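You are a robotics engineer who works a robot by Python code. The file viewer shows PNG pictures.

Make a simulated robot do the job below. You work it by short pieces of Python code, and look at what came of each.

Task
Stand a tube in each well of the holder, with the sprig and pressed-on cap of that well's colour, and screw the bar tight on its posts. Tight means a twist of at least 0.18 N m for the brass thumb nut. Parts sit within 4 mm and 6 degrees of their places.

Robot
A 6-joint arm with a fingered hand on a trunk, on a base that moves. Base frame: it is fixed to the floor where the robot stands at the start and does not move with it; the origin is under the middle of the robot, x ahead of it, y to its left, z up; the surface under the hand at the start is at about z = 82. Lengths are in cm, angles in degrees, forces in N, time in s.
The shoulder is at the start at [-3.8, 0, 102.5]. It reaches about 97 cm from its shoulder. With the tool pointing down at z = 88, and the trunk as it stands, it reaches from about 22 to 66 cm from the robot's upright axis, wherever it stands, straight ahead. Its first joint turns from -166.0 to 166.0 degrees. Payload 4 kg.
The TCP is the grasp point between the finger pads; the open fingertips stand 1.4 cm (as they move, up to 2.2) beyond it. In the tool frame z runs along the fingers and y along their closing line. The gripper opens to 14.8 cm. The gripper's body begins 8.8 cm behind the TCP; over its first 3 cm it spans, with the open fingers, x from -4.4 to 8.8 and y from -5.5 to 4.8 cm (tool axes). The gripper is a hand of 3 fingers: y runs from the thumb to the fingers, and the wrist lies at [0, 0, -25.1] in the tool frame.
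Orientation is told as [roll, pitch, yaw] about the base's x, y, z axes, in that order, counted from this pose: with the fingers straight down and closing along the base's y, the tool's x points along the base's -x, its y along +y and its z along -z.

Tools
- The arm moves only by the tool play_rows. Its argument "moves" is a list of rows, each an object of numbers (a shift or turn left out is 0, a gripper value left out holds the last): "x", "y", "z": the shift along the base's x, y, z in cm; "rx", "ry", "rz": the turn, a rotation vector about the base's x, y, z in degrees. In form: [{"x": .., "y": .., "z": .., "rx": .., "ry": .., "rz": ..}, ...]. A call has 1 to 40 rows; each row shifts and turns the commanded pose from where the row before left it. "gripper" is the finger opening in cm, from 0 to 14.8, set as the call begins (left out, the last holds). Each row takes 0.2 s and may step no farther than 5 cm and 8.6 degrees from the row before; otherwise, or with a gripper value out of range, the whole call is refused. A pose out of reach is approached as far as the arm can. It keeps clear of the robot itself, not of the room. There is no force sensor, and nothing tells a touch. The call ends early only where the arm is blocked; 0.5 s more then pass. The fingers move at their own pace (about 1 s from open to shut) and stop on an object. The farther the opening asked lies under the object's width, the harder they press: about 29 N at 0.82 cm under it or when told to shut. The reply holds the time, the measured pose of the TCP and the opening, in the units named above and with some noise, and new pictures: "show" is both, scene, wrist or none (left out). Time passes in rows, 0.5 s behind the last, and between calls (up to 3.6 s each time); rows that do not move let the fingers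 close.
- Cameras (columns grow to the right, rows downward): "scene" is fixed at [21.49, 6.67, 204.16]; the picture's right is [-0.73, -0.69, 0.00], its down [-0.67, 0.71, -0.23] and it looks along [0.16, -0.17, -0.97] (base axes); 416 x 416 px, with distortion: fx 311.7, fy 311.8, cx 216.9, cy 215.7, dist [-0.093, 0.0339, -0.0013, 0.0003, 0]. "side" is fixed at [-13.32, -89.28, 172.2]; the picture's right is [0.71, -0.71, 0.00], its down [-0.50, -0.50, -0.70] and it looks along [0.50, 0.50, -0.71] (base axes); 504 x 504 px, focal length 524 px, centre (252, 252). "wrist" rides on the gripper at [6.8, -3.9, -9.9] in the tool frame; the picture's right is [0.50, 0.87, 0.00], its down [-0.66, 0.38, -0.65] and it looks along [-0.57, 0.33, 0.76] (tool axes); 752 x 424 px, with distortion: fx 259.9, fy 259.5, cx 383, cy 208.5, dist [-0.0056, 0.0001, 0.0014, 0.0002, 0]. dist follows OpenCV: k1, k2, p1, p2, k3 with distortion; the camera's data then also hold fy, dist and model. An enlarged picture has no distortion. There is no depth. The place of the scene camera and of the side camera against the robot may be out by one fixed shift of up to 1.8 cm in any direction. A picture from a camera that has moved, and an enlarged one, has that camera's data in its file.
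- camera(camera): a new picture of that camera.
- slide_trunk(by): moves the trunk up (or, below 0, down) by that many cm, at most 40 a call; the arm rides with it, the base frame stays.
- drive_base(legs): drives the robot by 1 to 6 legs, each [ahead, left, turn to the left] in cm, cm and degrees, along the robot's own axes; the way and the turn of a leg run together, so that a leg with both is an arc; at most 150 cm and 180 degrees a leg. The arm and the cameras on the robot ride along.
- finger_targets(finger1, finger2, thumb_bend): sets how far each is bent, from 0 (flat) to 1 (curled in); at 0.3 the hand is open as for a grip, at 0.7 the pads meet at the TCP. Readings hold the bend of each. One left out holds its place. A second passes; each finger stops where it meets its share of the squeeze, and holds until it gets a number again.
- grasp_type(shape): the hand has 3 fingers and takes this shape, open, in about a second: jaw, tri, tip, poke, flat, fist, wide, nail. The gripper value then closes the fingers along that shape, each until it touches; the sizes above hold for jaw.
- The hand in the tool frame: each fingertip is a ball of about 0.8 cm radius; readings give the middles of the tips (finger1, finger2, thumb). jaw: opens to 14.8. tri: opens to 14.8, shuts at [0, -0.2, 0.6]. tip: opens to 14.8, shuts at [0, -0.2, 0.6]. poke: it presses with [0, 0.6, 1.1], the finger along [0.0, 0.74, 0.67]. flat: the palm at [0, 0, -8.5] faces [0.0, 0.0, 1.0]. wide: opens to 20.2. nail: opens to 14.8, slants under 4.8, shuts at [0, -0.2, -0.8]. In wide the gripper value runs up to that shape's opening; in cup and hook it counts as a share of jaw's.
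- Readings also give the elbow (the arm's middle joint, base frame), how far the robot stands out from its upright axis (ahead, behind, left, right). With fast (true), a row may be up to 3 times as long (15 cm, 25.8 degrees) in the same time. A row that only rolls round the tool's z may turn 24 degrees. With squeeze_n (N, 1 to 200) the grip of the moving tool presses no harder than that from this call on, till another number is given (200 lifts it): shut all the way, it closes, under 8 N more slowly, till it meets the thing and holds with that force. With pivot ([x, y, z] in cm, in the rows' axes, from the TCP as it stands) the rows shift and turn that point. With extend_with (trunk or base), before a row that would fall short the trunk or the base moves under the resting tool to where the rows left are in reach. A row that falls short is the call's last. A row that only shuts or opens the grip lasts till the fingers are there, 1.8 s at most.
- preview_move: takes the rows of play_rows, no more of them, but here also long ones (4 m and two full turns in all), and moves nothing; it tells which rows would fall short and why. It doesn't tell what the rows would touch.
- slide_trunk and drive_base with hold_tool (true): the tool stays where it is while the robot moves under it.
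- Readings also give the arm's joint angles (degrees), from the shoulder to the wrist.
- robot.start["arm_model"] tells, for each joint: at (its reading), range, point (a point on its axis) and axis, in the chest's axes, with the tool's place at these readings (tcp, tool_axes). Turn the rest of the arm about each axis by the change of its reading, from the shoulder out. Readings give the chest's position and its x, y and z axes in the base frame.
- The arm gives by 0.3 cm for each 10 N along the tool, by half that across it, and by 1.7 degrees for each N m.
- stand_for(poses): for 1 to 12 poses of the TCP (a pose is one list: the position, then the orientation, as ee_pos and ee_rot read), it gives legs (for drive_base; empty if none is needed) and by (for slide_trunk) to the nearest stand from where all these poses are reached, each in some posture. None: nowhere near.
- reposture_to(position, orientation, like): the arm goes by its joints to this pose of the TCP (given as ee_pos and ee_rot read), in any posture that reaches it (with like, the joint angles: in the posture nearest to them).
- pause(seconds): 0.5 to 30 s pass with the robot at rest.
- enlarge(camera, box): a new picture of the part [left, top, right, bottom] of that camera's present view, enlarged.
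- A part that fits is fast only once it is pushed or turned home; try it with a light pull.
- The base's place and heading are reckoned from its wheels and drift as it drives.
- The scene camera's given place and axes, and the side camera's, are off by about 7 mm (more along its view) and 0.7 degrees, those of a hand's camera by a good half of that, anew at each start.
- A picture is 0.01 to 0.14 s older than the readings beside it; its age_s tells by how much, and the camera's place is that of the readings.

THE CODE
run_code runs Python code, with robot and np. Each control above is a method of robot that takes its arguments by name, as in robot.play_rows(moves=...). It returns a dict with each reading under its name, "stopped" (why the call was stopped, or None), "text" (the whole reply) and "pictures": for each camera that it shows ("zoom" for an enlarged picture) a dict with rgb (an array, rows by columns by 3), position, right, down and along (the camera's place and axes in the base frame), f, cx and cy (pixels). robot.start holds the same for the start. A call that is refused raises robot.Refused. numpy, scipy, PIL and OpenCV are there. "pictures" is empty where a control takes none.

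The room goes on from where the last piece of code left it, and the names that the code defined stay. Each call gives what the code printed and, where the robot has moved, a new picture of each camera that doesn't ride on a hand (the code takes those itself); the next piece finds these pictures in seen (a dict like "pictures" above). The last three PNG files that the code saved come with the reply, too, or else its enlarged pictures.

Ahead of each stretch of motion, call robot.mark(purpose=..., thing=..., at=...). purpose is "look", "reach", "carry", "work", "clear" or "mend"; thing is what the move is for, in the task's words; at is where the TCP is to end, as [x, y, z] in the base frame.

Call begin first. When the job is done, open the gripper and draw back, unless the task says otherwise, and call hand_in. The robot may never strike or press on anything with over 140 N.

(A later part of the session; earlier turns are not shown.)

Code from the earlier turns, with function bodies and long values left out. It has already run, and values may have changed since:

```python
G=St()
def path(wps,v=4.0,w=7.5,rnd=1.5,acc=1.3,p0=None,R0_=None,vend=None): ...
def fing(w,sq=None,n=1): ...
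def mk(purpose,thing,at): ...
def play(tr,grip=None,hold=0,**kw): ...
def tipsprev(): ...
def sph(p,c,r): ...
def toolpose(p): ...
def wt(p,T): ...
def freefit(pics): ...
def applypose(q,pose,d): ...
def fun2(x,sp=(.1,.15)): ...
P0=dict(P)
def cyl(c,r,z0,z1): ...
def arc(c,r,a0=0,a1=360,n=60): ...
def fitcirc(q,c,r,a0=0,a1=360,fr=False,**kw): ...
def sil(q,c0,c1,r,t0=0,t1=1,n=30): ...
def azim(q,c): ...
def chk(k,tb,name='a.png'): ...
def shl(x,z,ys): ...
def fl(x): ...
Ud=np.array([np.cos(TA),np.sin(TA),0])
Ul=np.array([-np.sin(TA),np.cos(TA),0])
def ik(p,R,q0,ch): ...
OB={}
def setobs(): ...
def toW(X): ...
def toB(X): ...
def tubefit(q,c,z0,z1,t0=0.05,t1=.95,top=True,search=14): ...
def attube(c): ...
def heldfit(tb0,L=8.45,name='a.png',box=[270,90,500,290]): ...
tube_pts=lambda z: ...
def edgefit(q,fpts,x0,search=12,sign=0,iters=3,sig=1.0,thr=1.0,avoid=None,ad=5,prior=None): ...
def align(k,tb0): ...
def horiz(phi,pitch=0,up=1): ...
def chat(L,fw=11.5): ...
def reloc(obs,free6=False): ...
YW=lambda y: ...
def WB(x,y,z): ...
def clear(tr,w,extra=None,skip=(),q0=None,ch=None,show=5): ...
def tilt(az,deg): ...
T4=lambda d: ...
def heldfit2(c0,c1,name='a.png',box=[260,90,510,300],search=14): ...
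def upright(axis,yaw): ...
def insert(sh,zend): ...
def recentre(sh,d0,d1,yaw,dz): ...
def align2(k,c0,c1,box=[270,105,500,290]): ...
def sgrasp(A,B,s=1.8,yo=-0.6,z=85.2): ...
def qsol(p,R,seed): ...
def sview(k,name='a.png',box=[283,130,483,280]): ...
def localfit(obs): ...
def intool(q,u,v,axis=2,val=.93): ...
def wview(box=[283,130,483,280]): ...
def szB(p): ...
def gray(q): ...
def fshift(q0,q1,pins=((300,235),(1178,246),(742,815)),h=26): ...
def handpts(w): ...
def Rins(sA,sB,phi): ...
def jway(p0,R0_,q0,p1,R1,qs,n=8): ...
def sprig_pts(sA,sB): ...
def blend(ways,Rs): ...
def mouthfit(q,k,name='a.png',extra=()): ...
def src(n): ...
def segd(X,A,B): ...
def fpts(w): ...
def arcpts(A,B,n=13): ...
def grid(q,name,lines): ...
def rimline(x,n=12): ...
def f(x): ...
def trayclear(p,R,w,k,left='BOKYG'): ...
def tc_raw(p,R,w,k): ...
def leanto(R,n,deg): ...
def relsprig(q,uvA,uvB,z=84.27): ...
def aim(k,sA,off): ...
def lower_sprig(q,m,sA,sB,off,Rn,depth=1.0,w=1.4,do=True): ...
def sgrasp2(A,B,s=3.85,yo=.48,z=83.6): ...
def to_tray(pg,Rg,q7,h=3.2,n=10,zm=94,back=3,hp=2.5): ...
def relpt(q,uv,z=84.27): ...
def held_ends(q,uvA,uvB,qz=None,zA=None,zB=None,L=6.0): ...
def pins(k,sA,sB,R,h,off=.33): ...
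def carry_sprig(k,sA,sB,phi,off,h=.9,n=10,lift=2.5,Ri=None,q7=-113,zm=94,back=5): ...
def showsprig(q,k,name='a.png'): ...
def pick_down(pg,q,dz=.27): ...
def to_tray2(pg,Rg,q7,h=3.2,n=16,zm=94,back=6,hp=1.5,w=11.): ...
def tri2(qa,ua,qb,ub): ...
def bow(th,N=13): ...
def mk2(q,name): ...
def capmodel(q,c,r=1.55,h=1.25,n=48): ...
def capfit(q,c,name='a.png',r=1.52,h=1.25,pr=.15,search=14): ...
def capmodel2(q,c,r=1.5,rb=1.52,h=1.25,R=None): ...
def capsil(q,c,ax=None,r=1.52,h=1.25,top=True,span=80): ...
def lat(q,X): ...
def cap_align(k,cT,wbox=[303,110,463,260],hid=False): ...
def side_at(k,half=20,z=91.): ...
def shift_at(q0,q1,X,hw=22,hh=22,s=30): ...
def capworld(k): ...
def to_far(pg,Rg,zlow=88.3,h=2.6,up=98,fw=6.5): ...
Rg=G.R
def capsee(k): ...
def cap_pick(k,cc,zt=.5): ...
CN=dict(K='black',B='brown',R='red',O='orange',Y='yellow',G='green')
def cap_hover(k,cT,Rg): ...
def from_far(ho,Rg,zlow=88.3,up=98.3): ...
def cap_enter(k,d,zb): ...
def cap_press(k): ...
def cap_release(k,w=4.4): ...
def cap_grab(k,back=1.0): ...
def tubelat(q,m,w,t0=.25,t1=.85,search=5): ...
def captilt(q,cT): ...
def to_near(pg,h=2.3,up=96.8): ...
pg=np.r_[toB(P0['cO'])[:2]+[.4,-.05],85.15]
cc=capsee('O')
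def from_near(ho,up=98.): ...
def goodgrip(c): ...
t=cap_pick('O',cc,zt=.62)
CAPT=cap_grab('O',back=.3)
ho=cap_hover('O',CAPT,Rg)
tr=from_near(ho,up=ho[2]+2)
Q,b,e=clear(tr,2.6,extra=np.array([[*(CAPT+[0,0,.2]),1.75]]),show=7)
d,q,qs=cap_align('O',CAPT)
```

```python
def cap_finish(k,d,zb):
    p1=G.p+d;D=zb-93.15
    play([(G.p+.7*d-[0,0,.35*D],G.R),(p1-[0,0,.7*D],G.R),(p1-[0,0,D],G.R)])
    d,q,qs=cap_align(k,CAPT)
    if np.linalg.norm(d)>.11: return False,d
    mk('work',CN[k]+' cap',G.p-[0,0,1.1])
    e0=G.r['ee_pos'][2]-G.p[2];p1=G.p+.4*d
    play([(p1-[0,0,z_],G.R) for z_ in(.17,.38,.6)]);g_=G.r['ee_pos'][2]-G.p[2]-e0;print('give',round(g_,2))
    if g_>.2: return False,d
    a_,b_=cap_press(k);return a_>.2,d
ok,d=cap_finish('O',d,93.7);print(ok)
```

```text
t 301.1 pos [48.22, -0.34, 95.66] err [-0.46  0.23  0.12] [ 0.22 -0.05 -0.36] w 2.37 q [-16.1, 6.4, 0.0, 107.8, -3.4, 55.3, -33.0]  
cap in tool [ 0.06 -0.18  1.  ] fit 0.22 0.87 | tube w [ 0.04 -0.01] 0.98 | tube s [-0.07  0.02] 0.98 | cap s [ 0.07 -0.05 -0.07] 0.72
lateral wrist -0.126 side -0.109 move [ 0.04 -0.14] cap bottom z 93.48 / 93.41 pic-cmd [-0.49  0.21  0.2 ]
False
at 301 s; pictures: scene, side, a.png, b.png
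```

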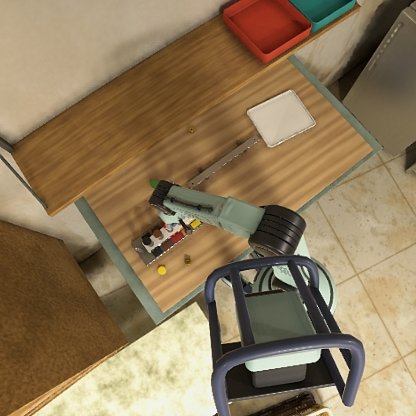

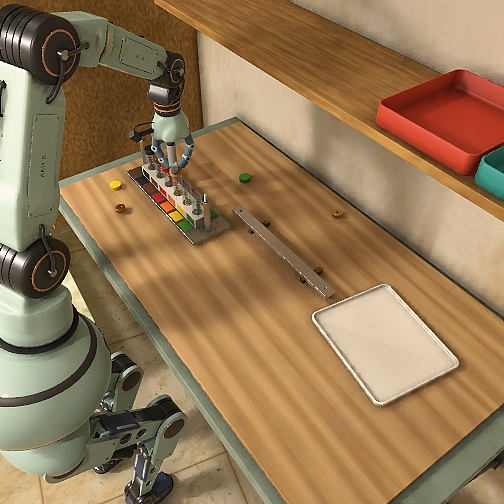

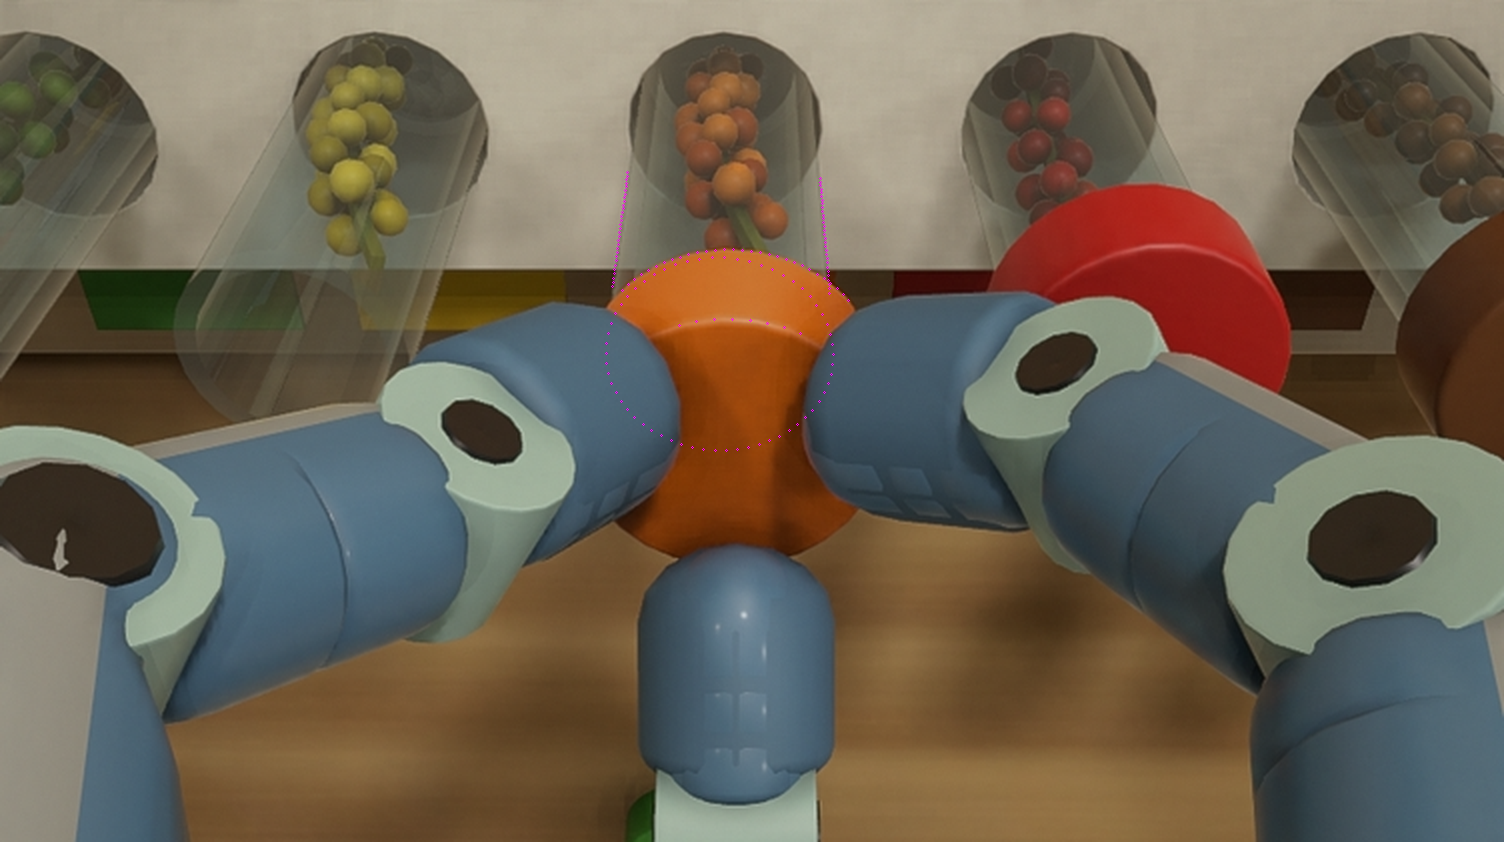

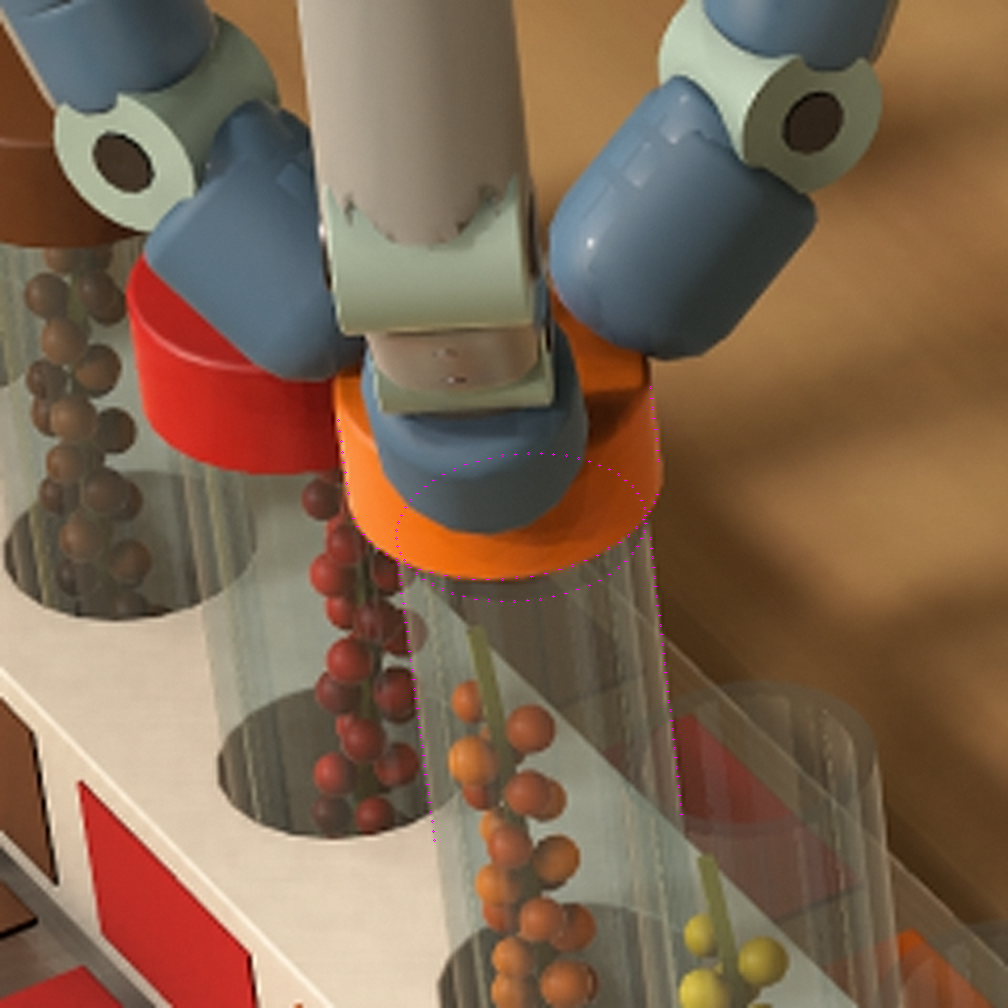

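```python
ok,d=cap_finish('O',.75*d,93.4);print(ok)
```

```text
t 301.9 pos [48.38, -0.66, 95.34] err [-0.33  0.01  0.05] [ 0.22 -0.05 -0.36] w 2.34 q [-15.8, 6.8, 0.0, 107.9, -3.3, 54.9, -33.4]  
cap in tool [ 0.05 -0.18  1.01] fit 0.09 0.84 | tube w [-0.01  0.02] 1.0 | tube s [-0.07  0.02] 0.88 | cap s [ 0.   -0.   -0.03] 0.74
lateral wrist 0.046 side 0.138 move [-0.12  0.07] cap bottom z 93.03 / 93.00 pic-cmd [-0.3   0.04  0.01]
False
at 302 s; pictures: scene, side, a.png, b.png
```

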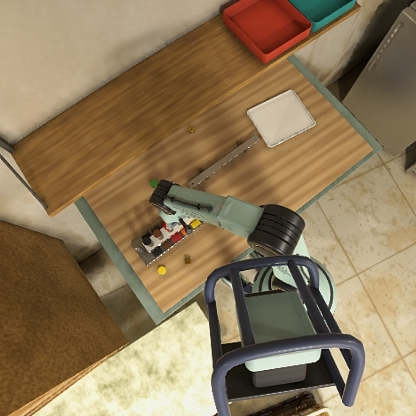

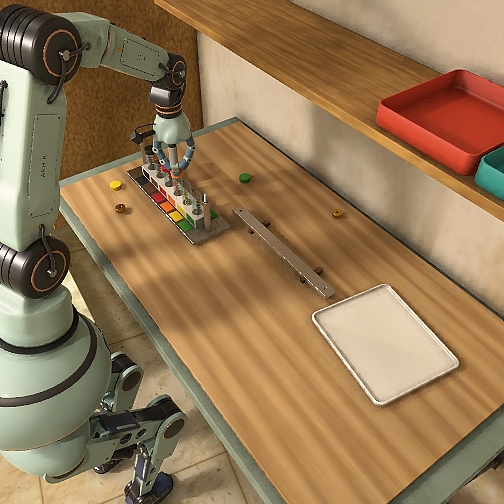

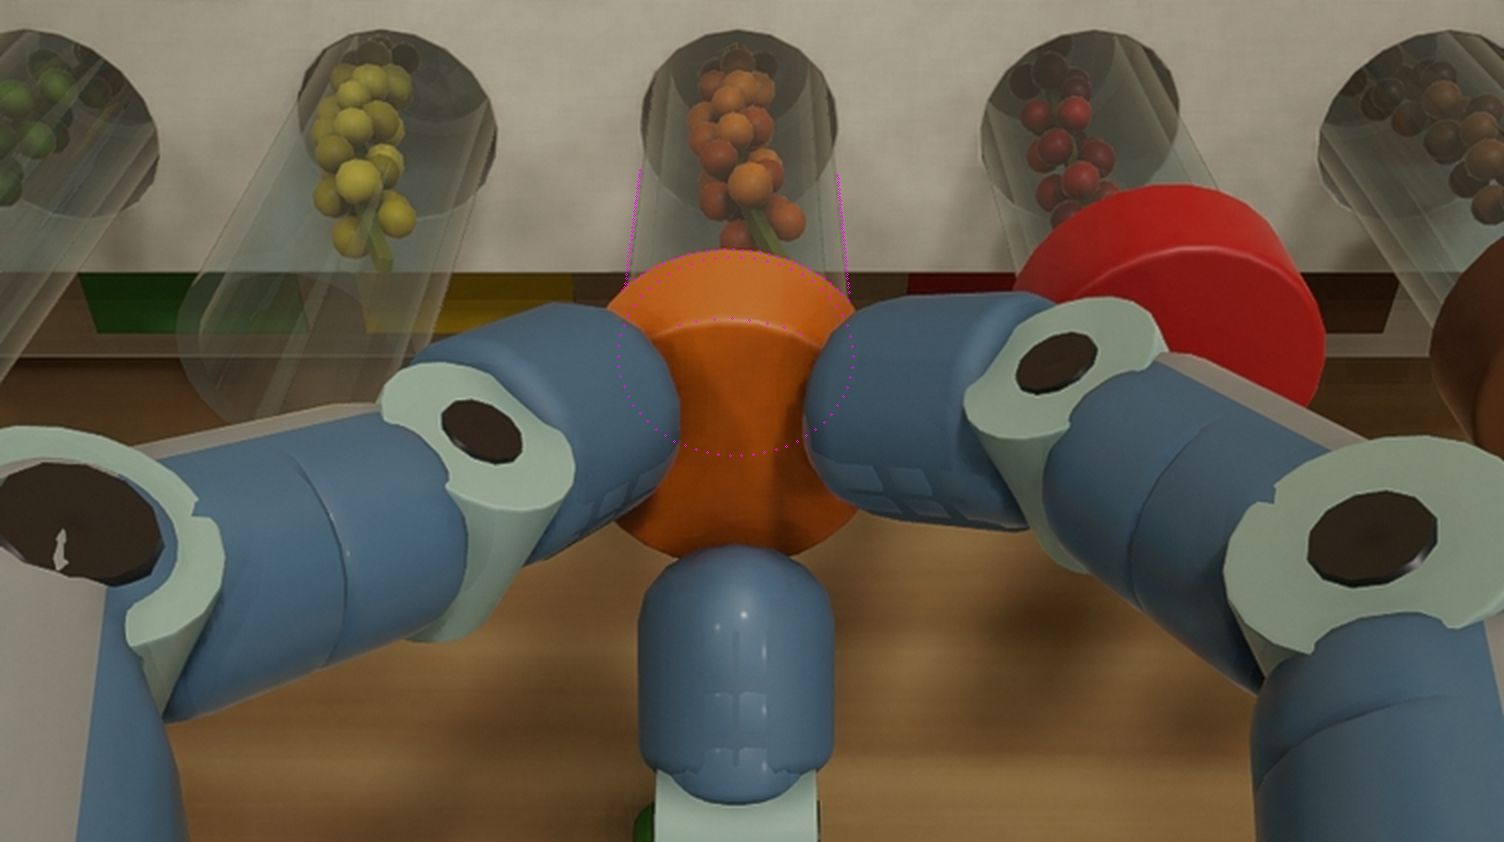

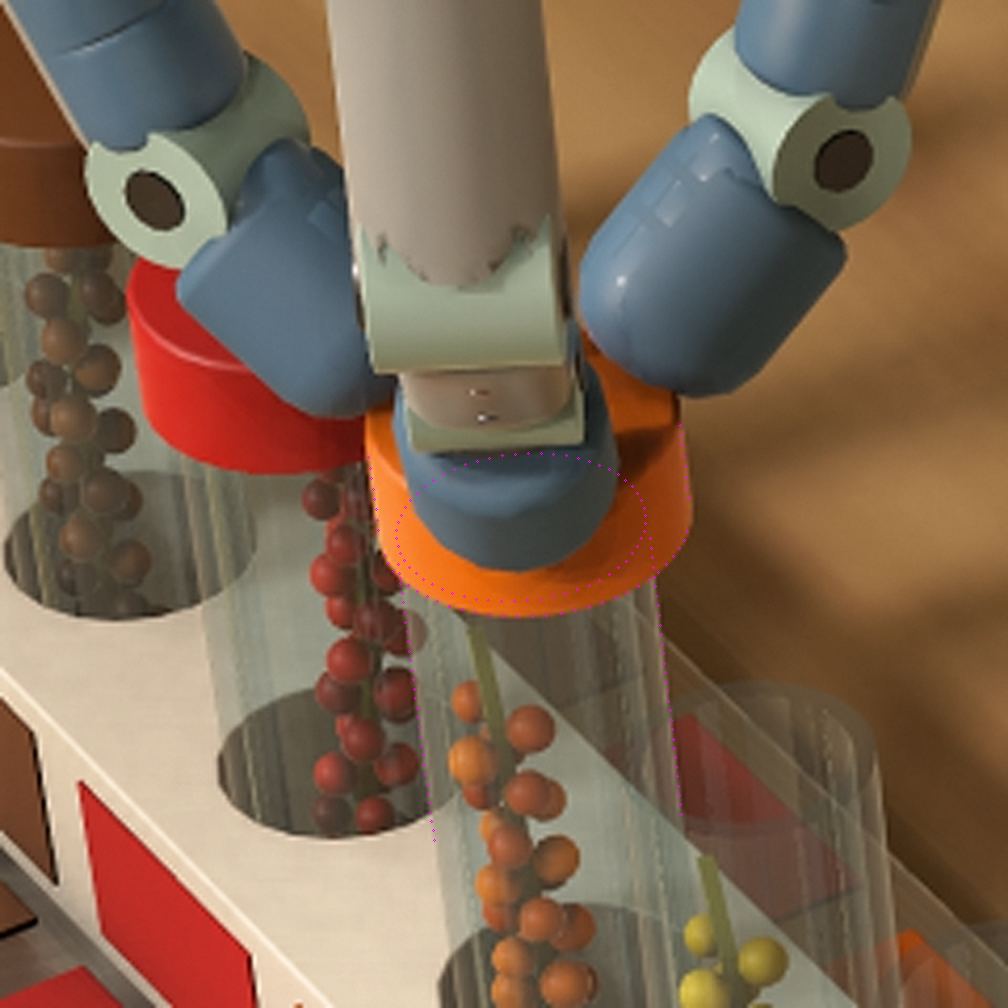

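```python
mk('work','orange cap',G.p-[0,0,1.])
e0=G.r['ee_pos'][2]-G.p[2];p1=G.p+[-.06,.05,0]
play([(p1-[0,0,z_],G.R) for z_ in(.08,.2,.35,.5)]);g_=G.r['ee_pos'][2]-G.p[2]-e0;print('give',round(g_,2))
d,q,qs=cap_align('O',CAPT)
if g_<.22: a_,b_=cap_press('O')
```

```text
t 303.0 pos [48.39, -0.53, 94.97] err [-0.26  0.09  0.18] [ 0.22 -0.05 -0.36] w 2.34 q [-16.0, 6.9, 0.0, 108.3, -3.4, 54.2, -33.1]  
give 0.13
cap in tool [ 0.05 -0.18  1.01] fit 0.24 0.84 | tube w [0.03 0.  ] 0.77 | tube s [-0.08  0.02] 0.87 | cap s [ 0.06 -0.04  0.04] 0.72
lateral wrist -0.064 side -0.009 move [-0.03 -0.06] cap bottom z 92.63 / 92.67 pic-cmd [-0.38  0.17  0.1 ]
t 304.2 pos [48.45, -0.44, 94.27] err [-0.2   0.18  0.78] [ 0.23 -0.19 -0.36] w 2.39 q [-15.8, 7.5, 0.0, 108.8, -3.5, 53.2, -33.1]  
press give 0.6 tcp z 94.27
t 305.1 pos [48.31, -0.55, 94.83] err [-0.34  0.07  0.14] [ 0.22 -0.05 -0.36] w 2.37 q [-15.9, 7.0, 0.0, 108.4, -3.4, 54.1, -33.2]  
sprig rose (np.float64(0.4), 0.97) cap rose (np.float64(0.38), 0.96)
at 305 s; pictures: scene, side, a.png, b.png, c.png
```

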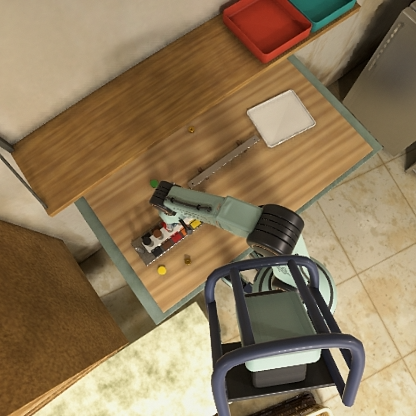

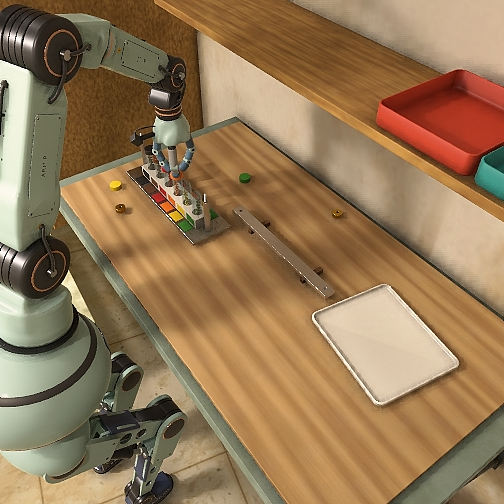

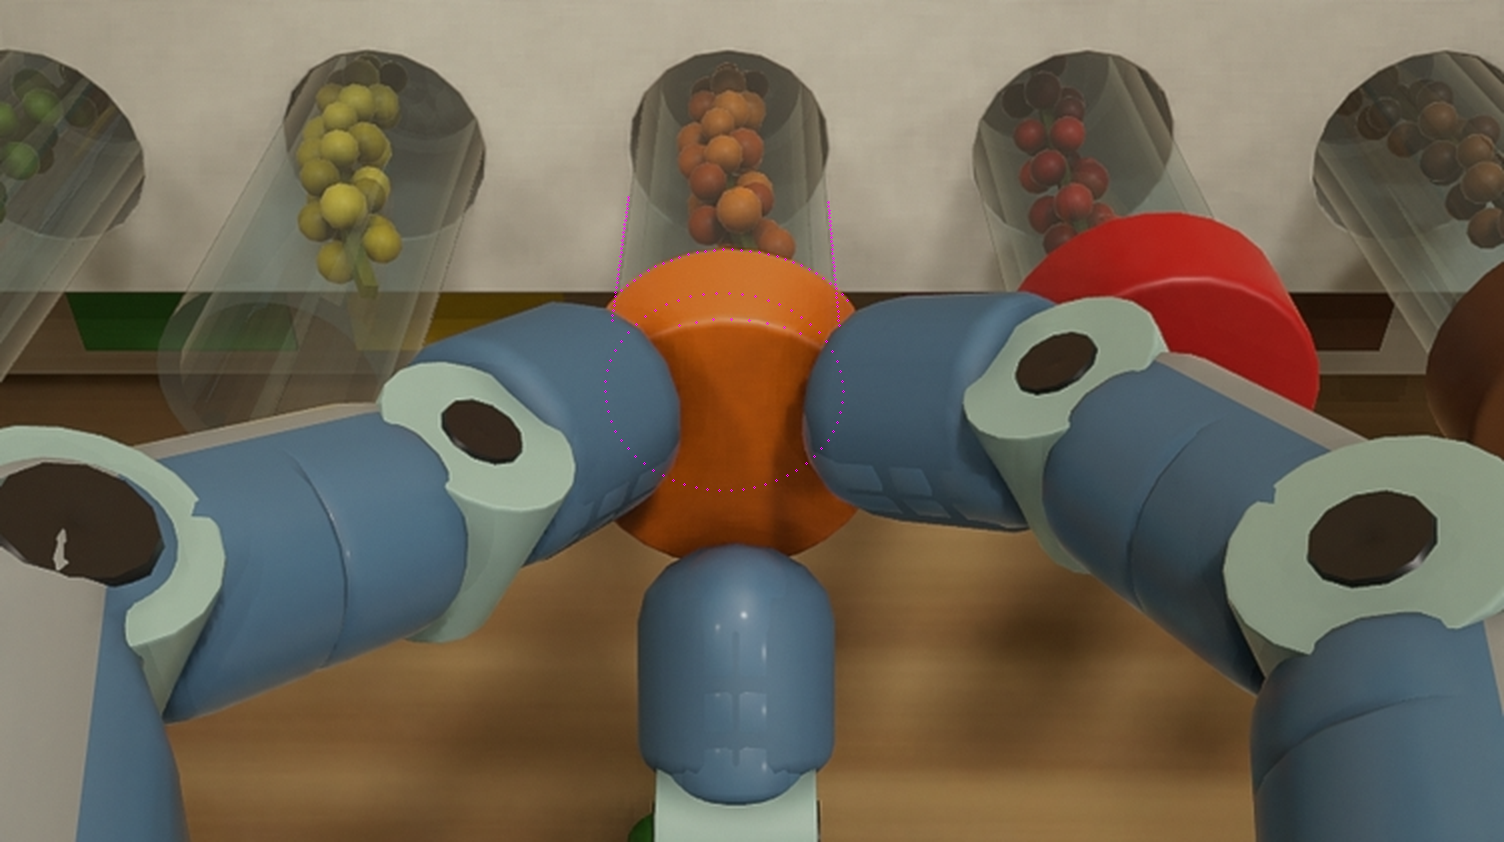

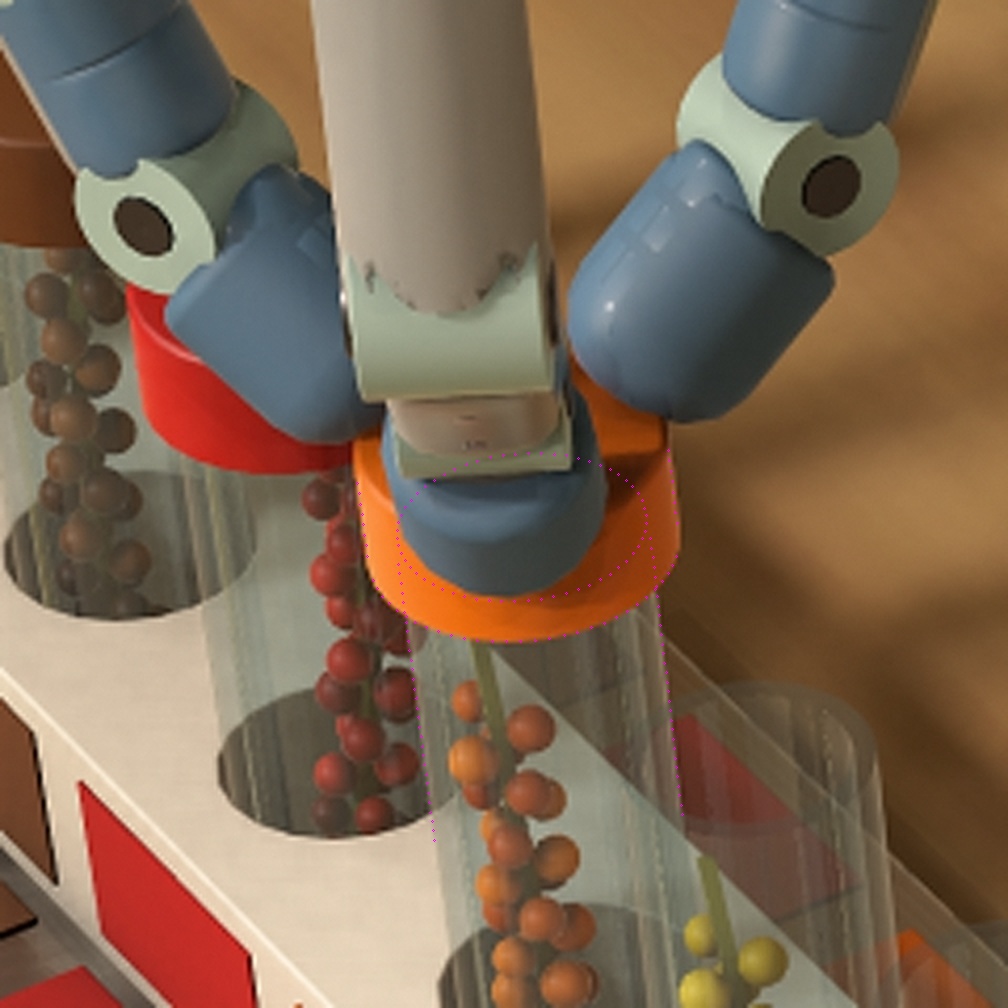

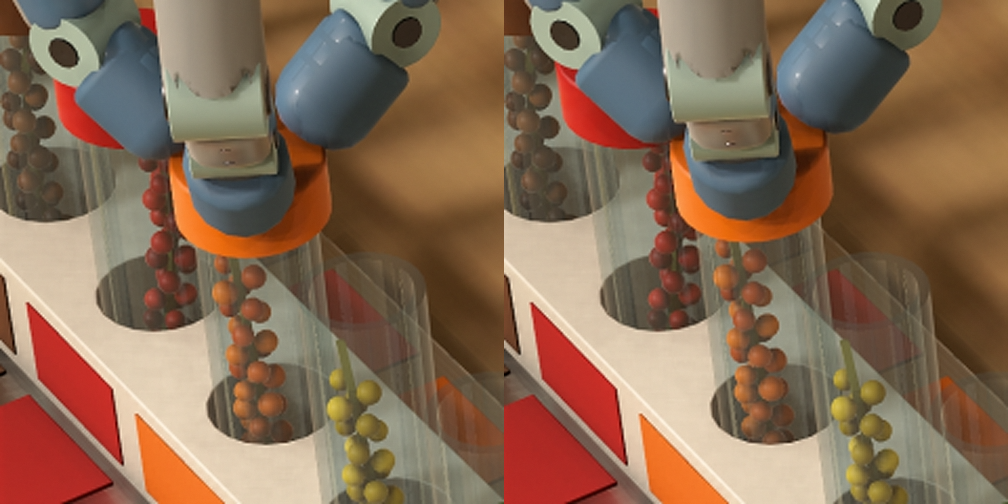

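```python
cap_release('O',4.2)
pg=np.r_[toB(P0['cY'])[:2]+[.35,-.15],85.15]
tr=to_near(pg);Q,b,e=clear(tr,4.2,show=8);clear([(pg,Rg)],4.2,q0=Q[-1])
assert b['studL'][0]>1 and b['tK'][0]>1 and b['tB'][0]>1
mk('reach','yellow cap',pg);play(tr)
cc=capsee('Y')
t=cap_pick('Y',cc,zt=.62)
assert np.hypot(*t[:2])<.3 and .3<t[2]<.8
CAPT=cap_grab('Y',back=.3);OB.pop('cY')
assert goodgrip(CAPT)
COFF=np.array([.45,-.06,0]);ZH=95.8
ho=cap_hover('Y',CAPT,Rg);tr=from_near(ho,up=ho[2]+2.2);Q,b,e=clear(tr,2.6,extra=np.array([[*(CAPT+[0,0,.2]),1.75]]),show=7)
assert min(b[k][0] for k in('tK','tB','tR','studL'))>.8
mk('carry','yellow cap',ho-[0,0,1.6]);play(tr)
d,q,qs=cap_align('Y',CAPT)
```

```text
t 305.8 pos [48.24, -0.53, 94.41] err [-0.41  0.09  0.22] [ 0.22 -0.05 -0.36] w 2.37 q [-15.8, 7.2, 0.0, 108.9, -3.4, 53.4, -33.2]  
t 307.0 pos [48.24, -0.51, 94.15] err [-0.41  0.11 -0.04] [ 0.22 -0.05 -0.36] w 4.23 q [-15.8, 7.3, 0.0, 109.0, -3.4, 53.2, -33.2]  
10 rows; ikerr 0.00 far 48.8 qmin [-41.   3. 107. -10.  45. -33.] qmax [-16.  17. 113.  -4.  57.  -3.] dq 6.0 [('tR', (0.46, 0)), ('tO', (0.82, 0)), ('tY', (0.95, 0)), ('tB', (1.14, 5)), ('tK', (1.25, 7)), ('cY', (1.7, 9)), ('base', (1.91, 9)), ('postL', (2.54, 9))]
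1 rows; ikerr 0.00 far 46.9 qmin [-41.  20. 111. -11.  41.  -3.] qmax [-41.  20. 111. -11.  41.  -3.] dq 0 [('table', (0.35, 0)), ('base', (0.37, 0)), ('cY', (0.4, 0)), ('block', (1.63, 0)), ('tK', (2.23, 0))]
t 309.4 pos [40.63, 17.16, 87.51] err [-0.06  0.03  0.06] [ 0.22 -0.05 -0.36] w 4.19 q [-40.9, 16.9, 0.0, 110.6, -9.9, 44.5, -3.2]  
cap [40.33 17.41 84.53] 0.24 0.93
pic-cmd [-0.11  0.1   0.  ] cap cmd [40.44 17.31 84.53] in tool [ 0.3  -0.03  2.92]
t 310.6 pos [40.16, 17.36, 85.18] err [-0.28  0.05  0.03] [ 0.22 -0.05 -0.36] w 4.19 q [-41.1, 19.0, 0.0, 112.1, -10.6, 40.9, -2.1]  
cap [40.31 17.15 84.56] 0.25 1.0
before closing, in tool [-0.17  0.17  0.58]
t 312.1 pos [40.02, 17.26, 85.59] err [-0.42 -0.05  0.44] [ 0.22 -0.05 -0.36] w 2.45 q [-41.2, 18.7, 0.0, 111.9, -10.5, 41.5, -2.2]  
[[1.42, 0.76, 0.38], [-1.45, 0.97, 0.38], [0.07, -1.46, 0.38]]
t 313.1 pos [40.0, 17.37, 87.97] err [-0.14  0.01  0.12] [ 0.3  -0.11 -0.36] w 2.31 q [-41.8, 16.1, 0.0, 111.2, -10.0, 44.7, -2.3]  
held [-0.06 -0.12  1.02] 0.25 0.91
13 rows; ikerr 0.00 far 47.8 qmin [-41.  -2. 110. -10.  46. -40.] qmax [-10.  15. 116.  -2.  58.  -3.] dq 5.8 [('tY', (-0.18, 12)), ('tO', (1.27, 12)), ('tG', (1.81, 12)), ('table', (2.27, 0)), ('tK', (2.45, 1)), ('tR', (3.3, 5)), ('postL', (3.41, 0))]
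t 316.2 pos [47.6, -4.86, 95.79] err [-0.24  0.23 -0.  ] [ 0.22 -0.05 -0.36] w 2.3 q [-10.1, 3.9, 0.0, 110.8, -2.0, 54.6, -39.7]  
cap in tool [ 0.   -0.16  0.87] fit 0.24 1.0 | tube w [-0.01 -0.  ] 1.0 | tube s [-0.23 -0.08] 0.78 | cap s [ 0.1  -0.07 -0.1 ] 0.78
lateral wrist -0.177 side -0.158 move [ 0.06 -0.19] cap bottom z 93.57 / 93.47 pic-cmd [-0.31  0.21 -0.1 ]
at 316 s; pictures: scene, side, c.png, a.png, b.png
```

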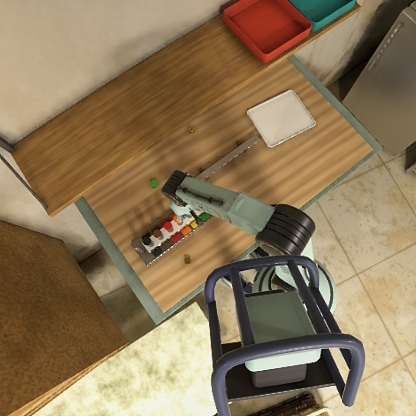

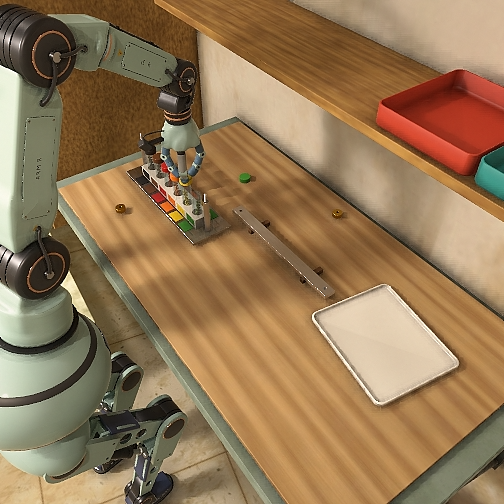

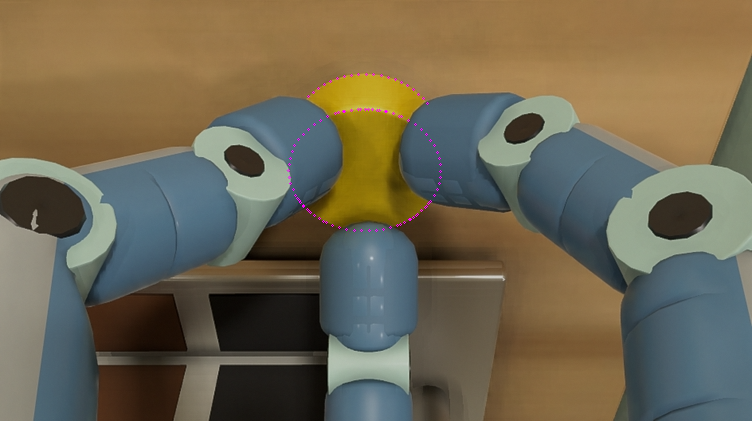

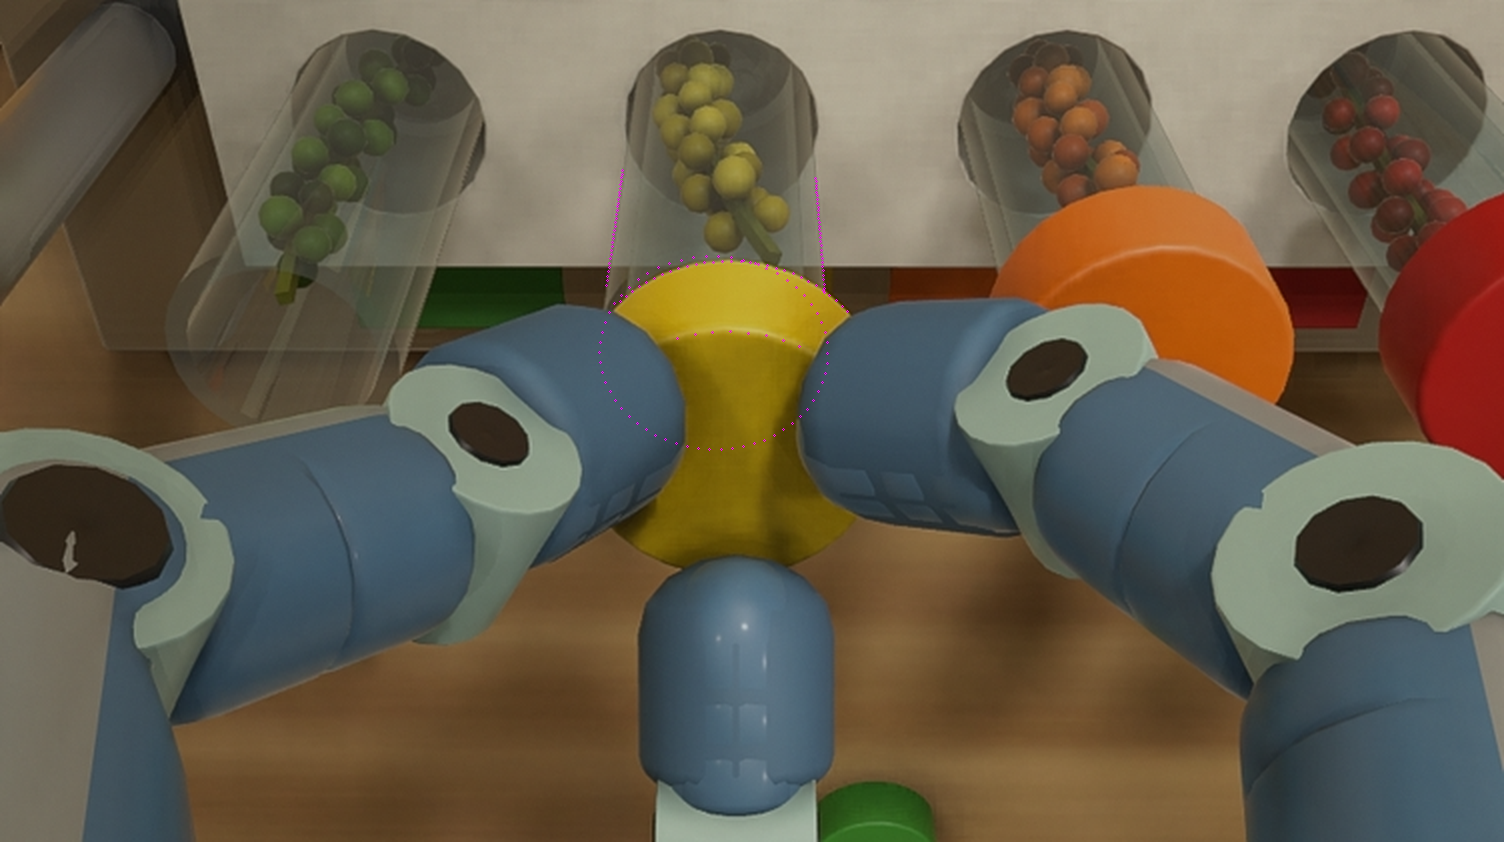

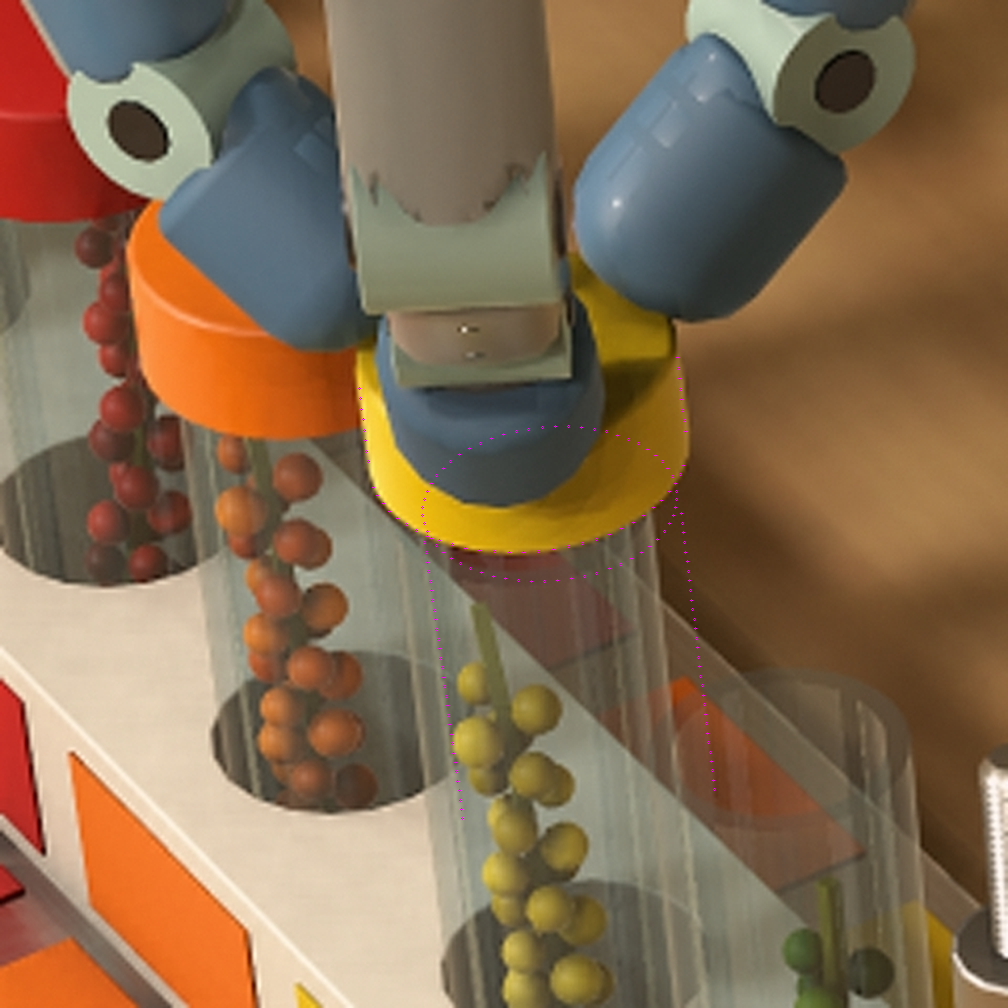

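```python
def tubelat(q,m,w,t0=.25,t1=.85,search=4):
    d,n=lat(q,m);best=None
    for s0 in(-.2,-.13,-.06,0,.06,.13,.2):
        f=lambda x:sil(q,w+n*(x[0]+x[1]),m+n*x[0],1.238,t0,t1,30)
        x,e,fr,E=edgefit(q,f,[s0,0],search=search,thr=.2,prior=np.array([2,.01]),iters=2)
        sc_=fr-1.5*max(0,abs(x[0]+.03)-.12)
        if best is None or sc_>best[4]: best=(x,e,fr,f(x)[0],sc_)
    return m+n*best[0][0],best
d,q,qs=cap_align('Y',CAPT)
```

```text
cap in tool [ 0.   -0.16  0.87] fit 0.2 1.03 | tube w [-0.01 -0.  ] 1.03 | tube s [0.04 0.  ] 0.78 | cap s [ 0.1  -0.07 -0.1 ] 0.78
lateral wrist -0.177 side 0.117 move [-0.24 -0.13] cap bottom z 93.58 / 93.47 pic-cmd [-0.31  0.21 -0.1 ]
at 316 s; pictures: a.png, b.png
```

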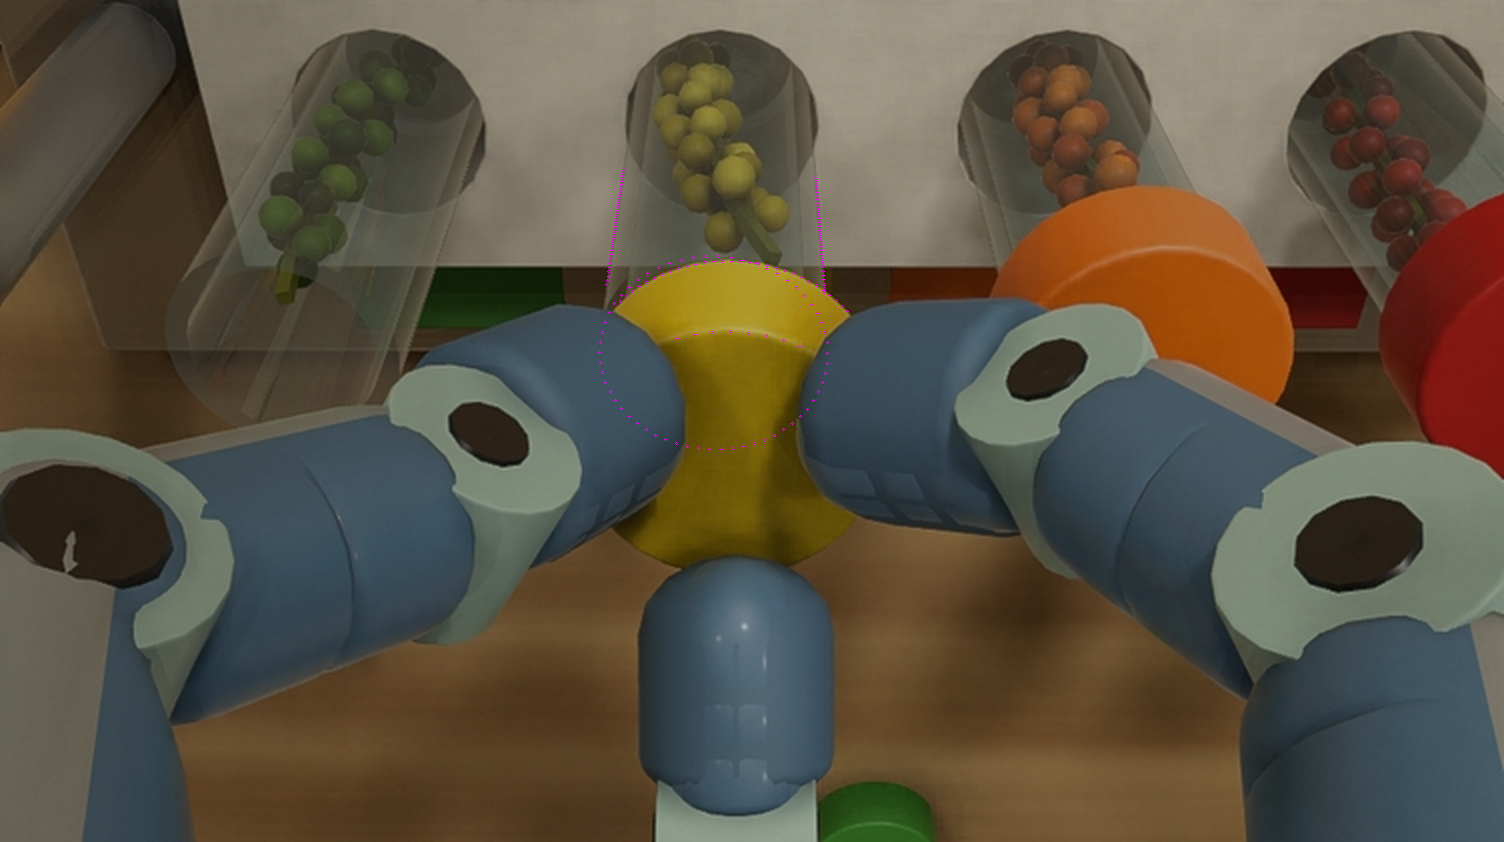

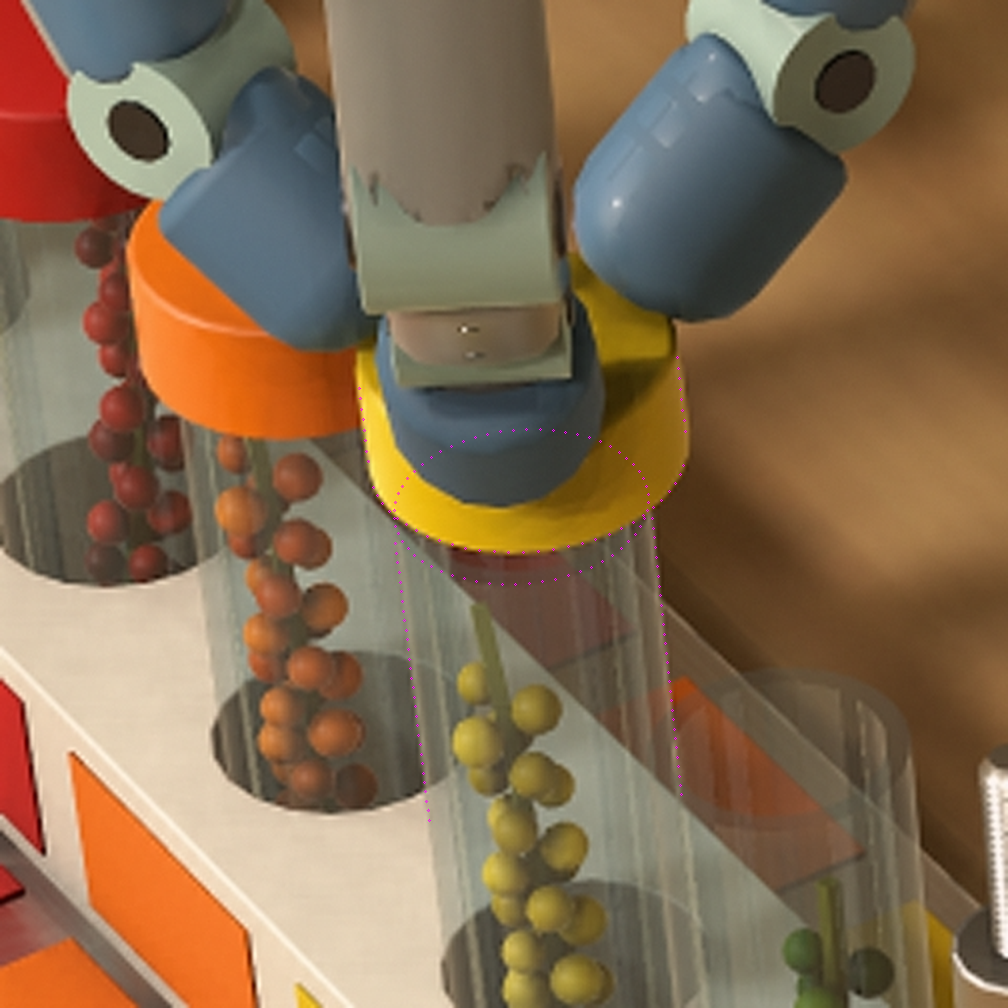

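```python
ok,d=cap_finish('Y',np.array([-.18,-.07,0]),93.5);print(ok)
```

```text
t 317.2 pos [47.53, -5.01, 95.37] err [-0.13  0.15 -0.07] [ 0.3  -0.11 -0.36] w 2.3 q [-10.0, 4.0, 0.0, 111.3, -2.0, 53.9, -39.8]  
cap in tool [ 0.01 -0.17  0.85] fit 0.22 1.03 | tube w [-0.06 -0.  ] 0.77 | tube s [0.05 0.  ] 0.75 | cap s [ 0.1  -0.07 -0.05] 0.78
lateral wrist -0.028 side 0.119 move [-0.15 -0.  ] cap bottom z 93.32 / 93.27 pic-cmd [-0.26  0.1  -0.03]
False
at 317 s; pictures: scene, side, a.png, b.png
```

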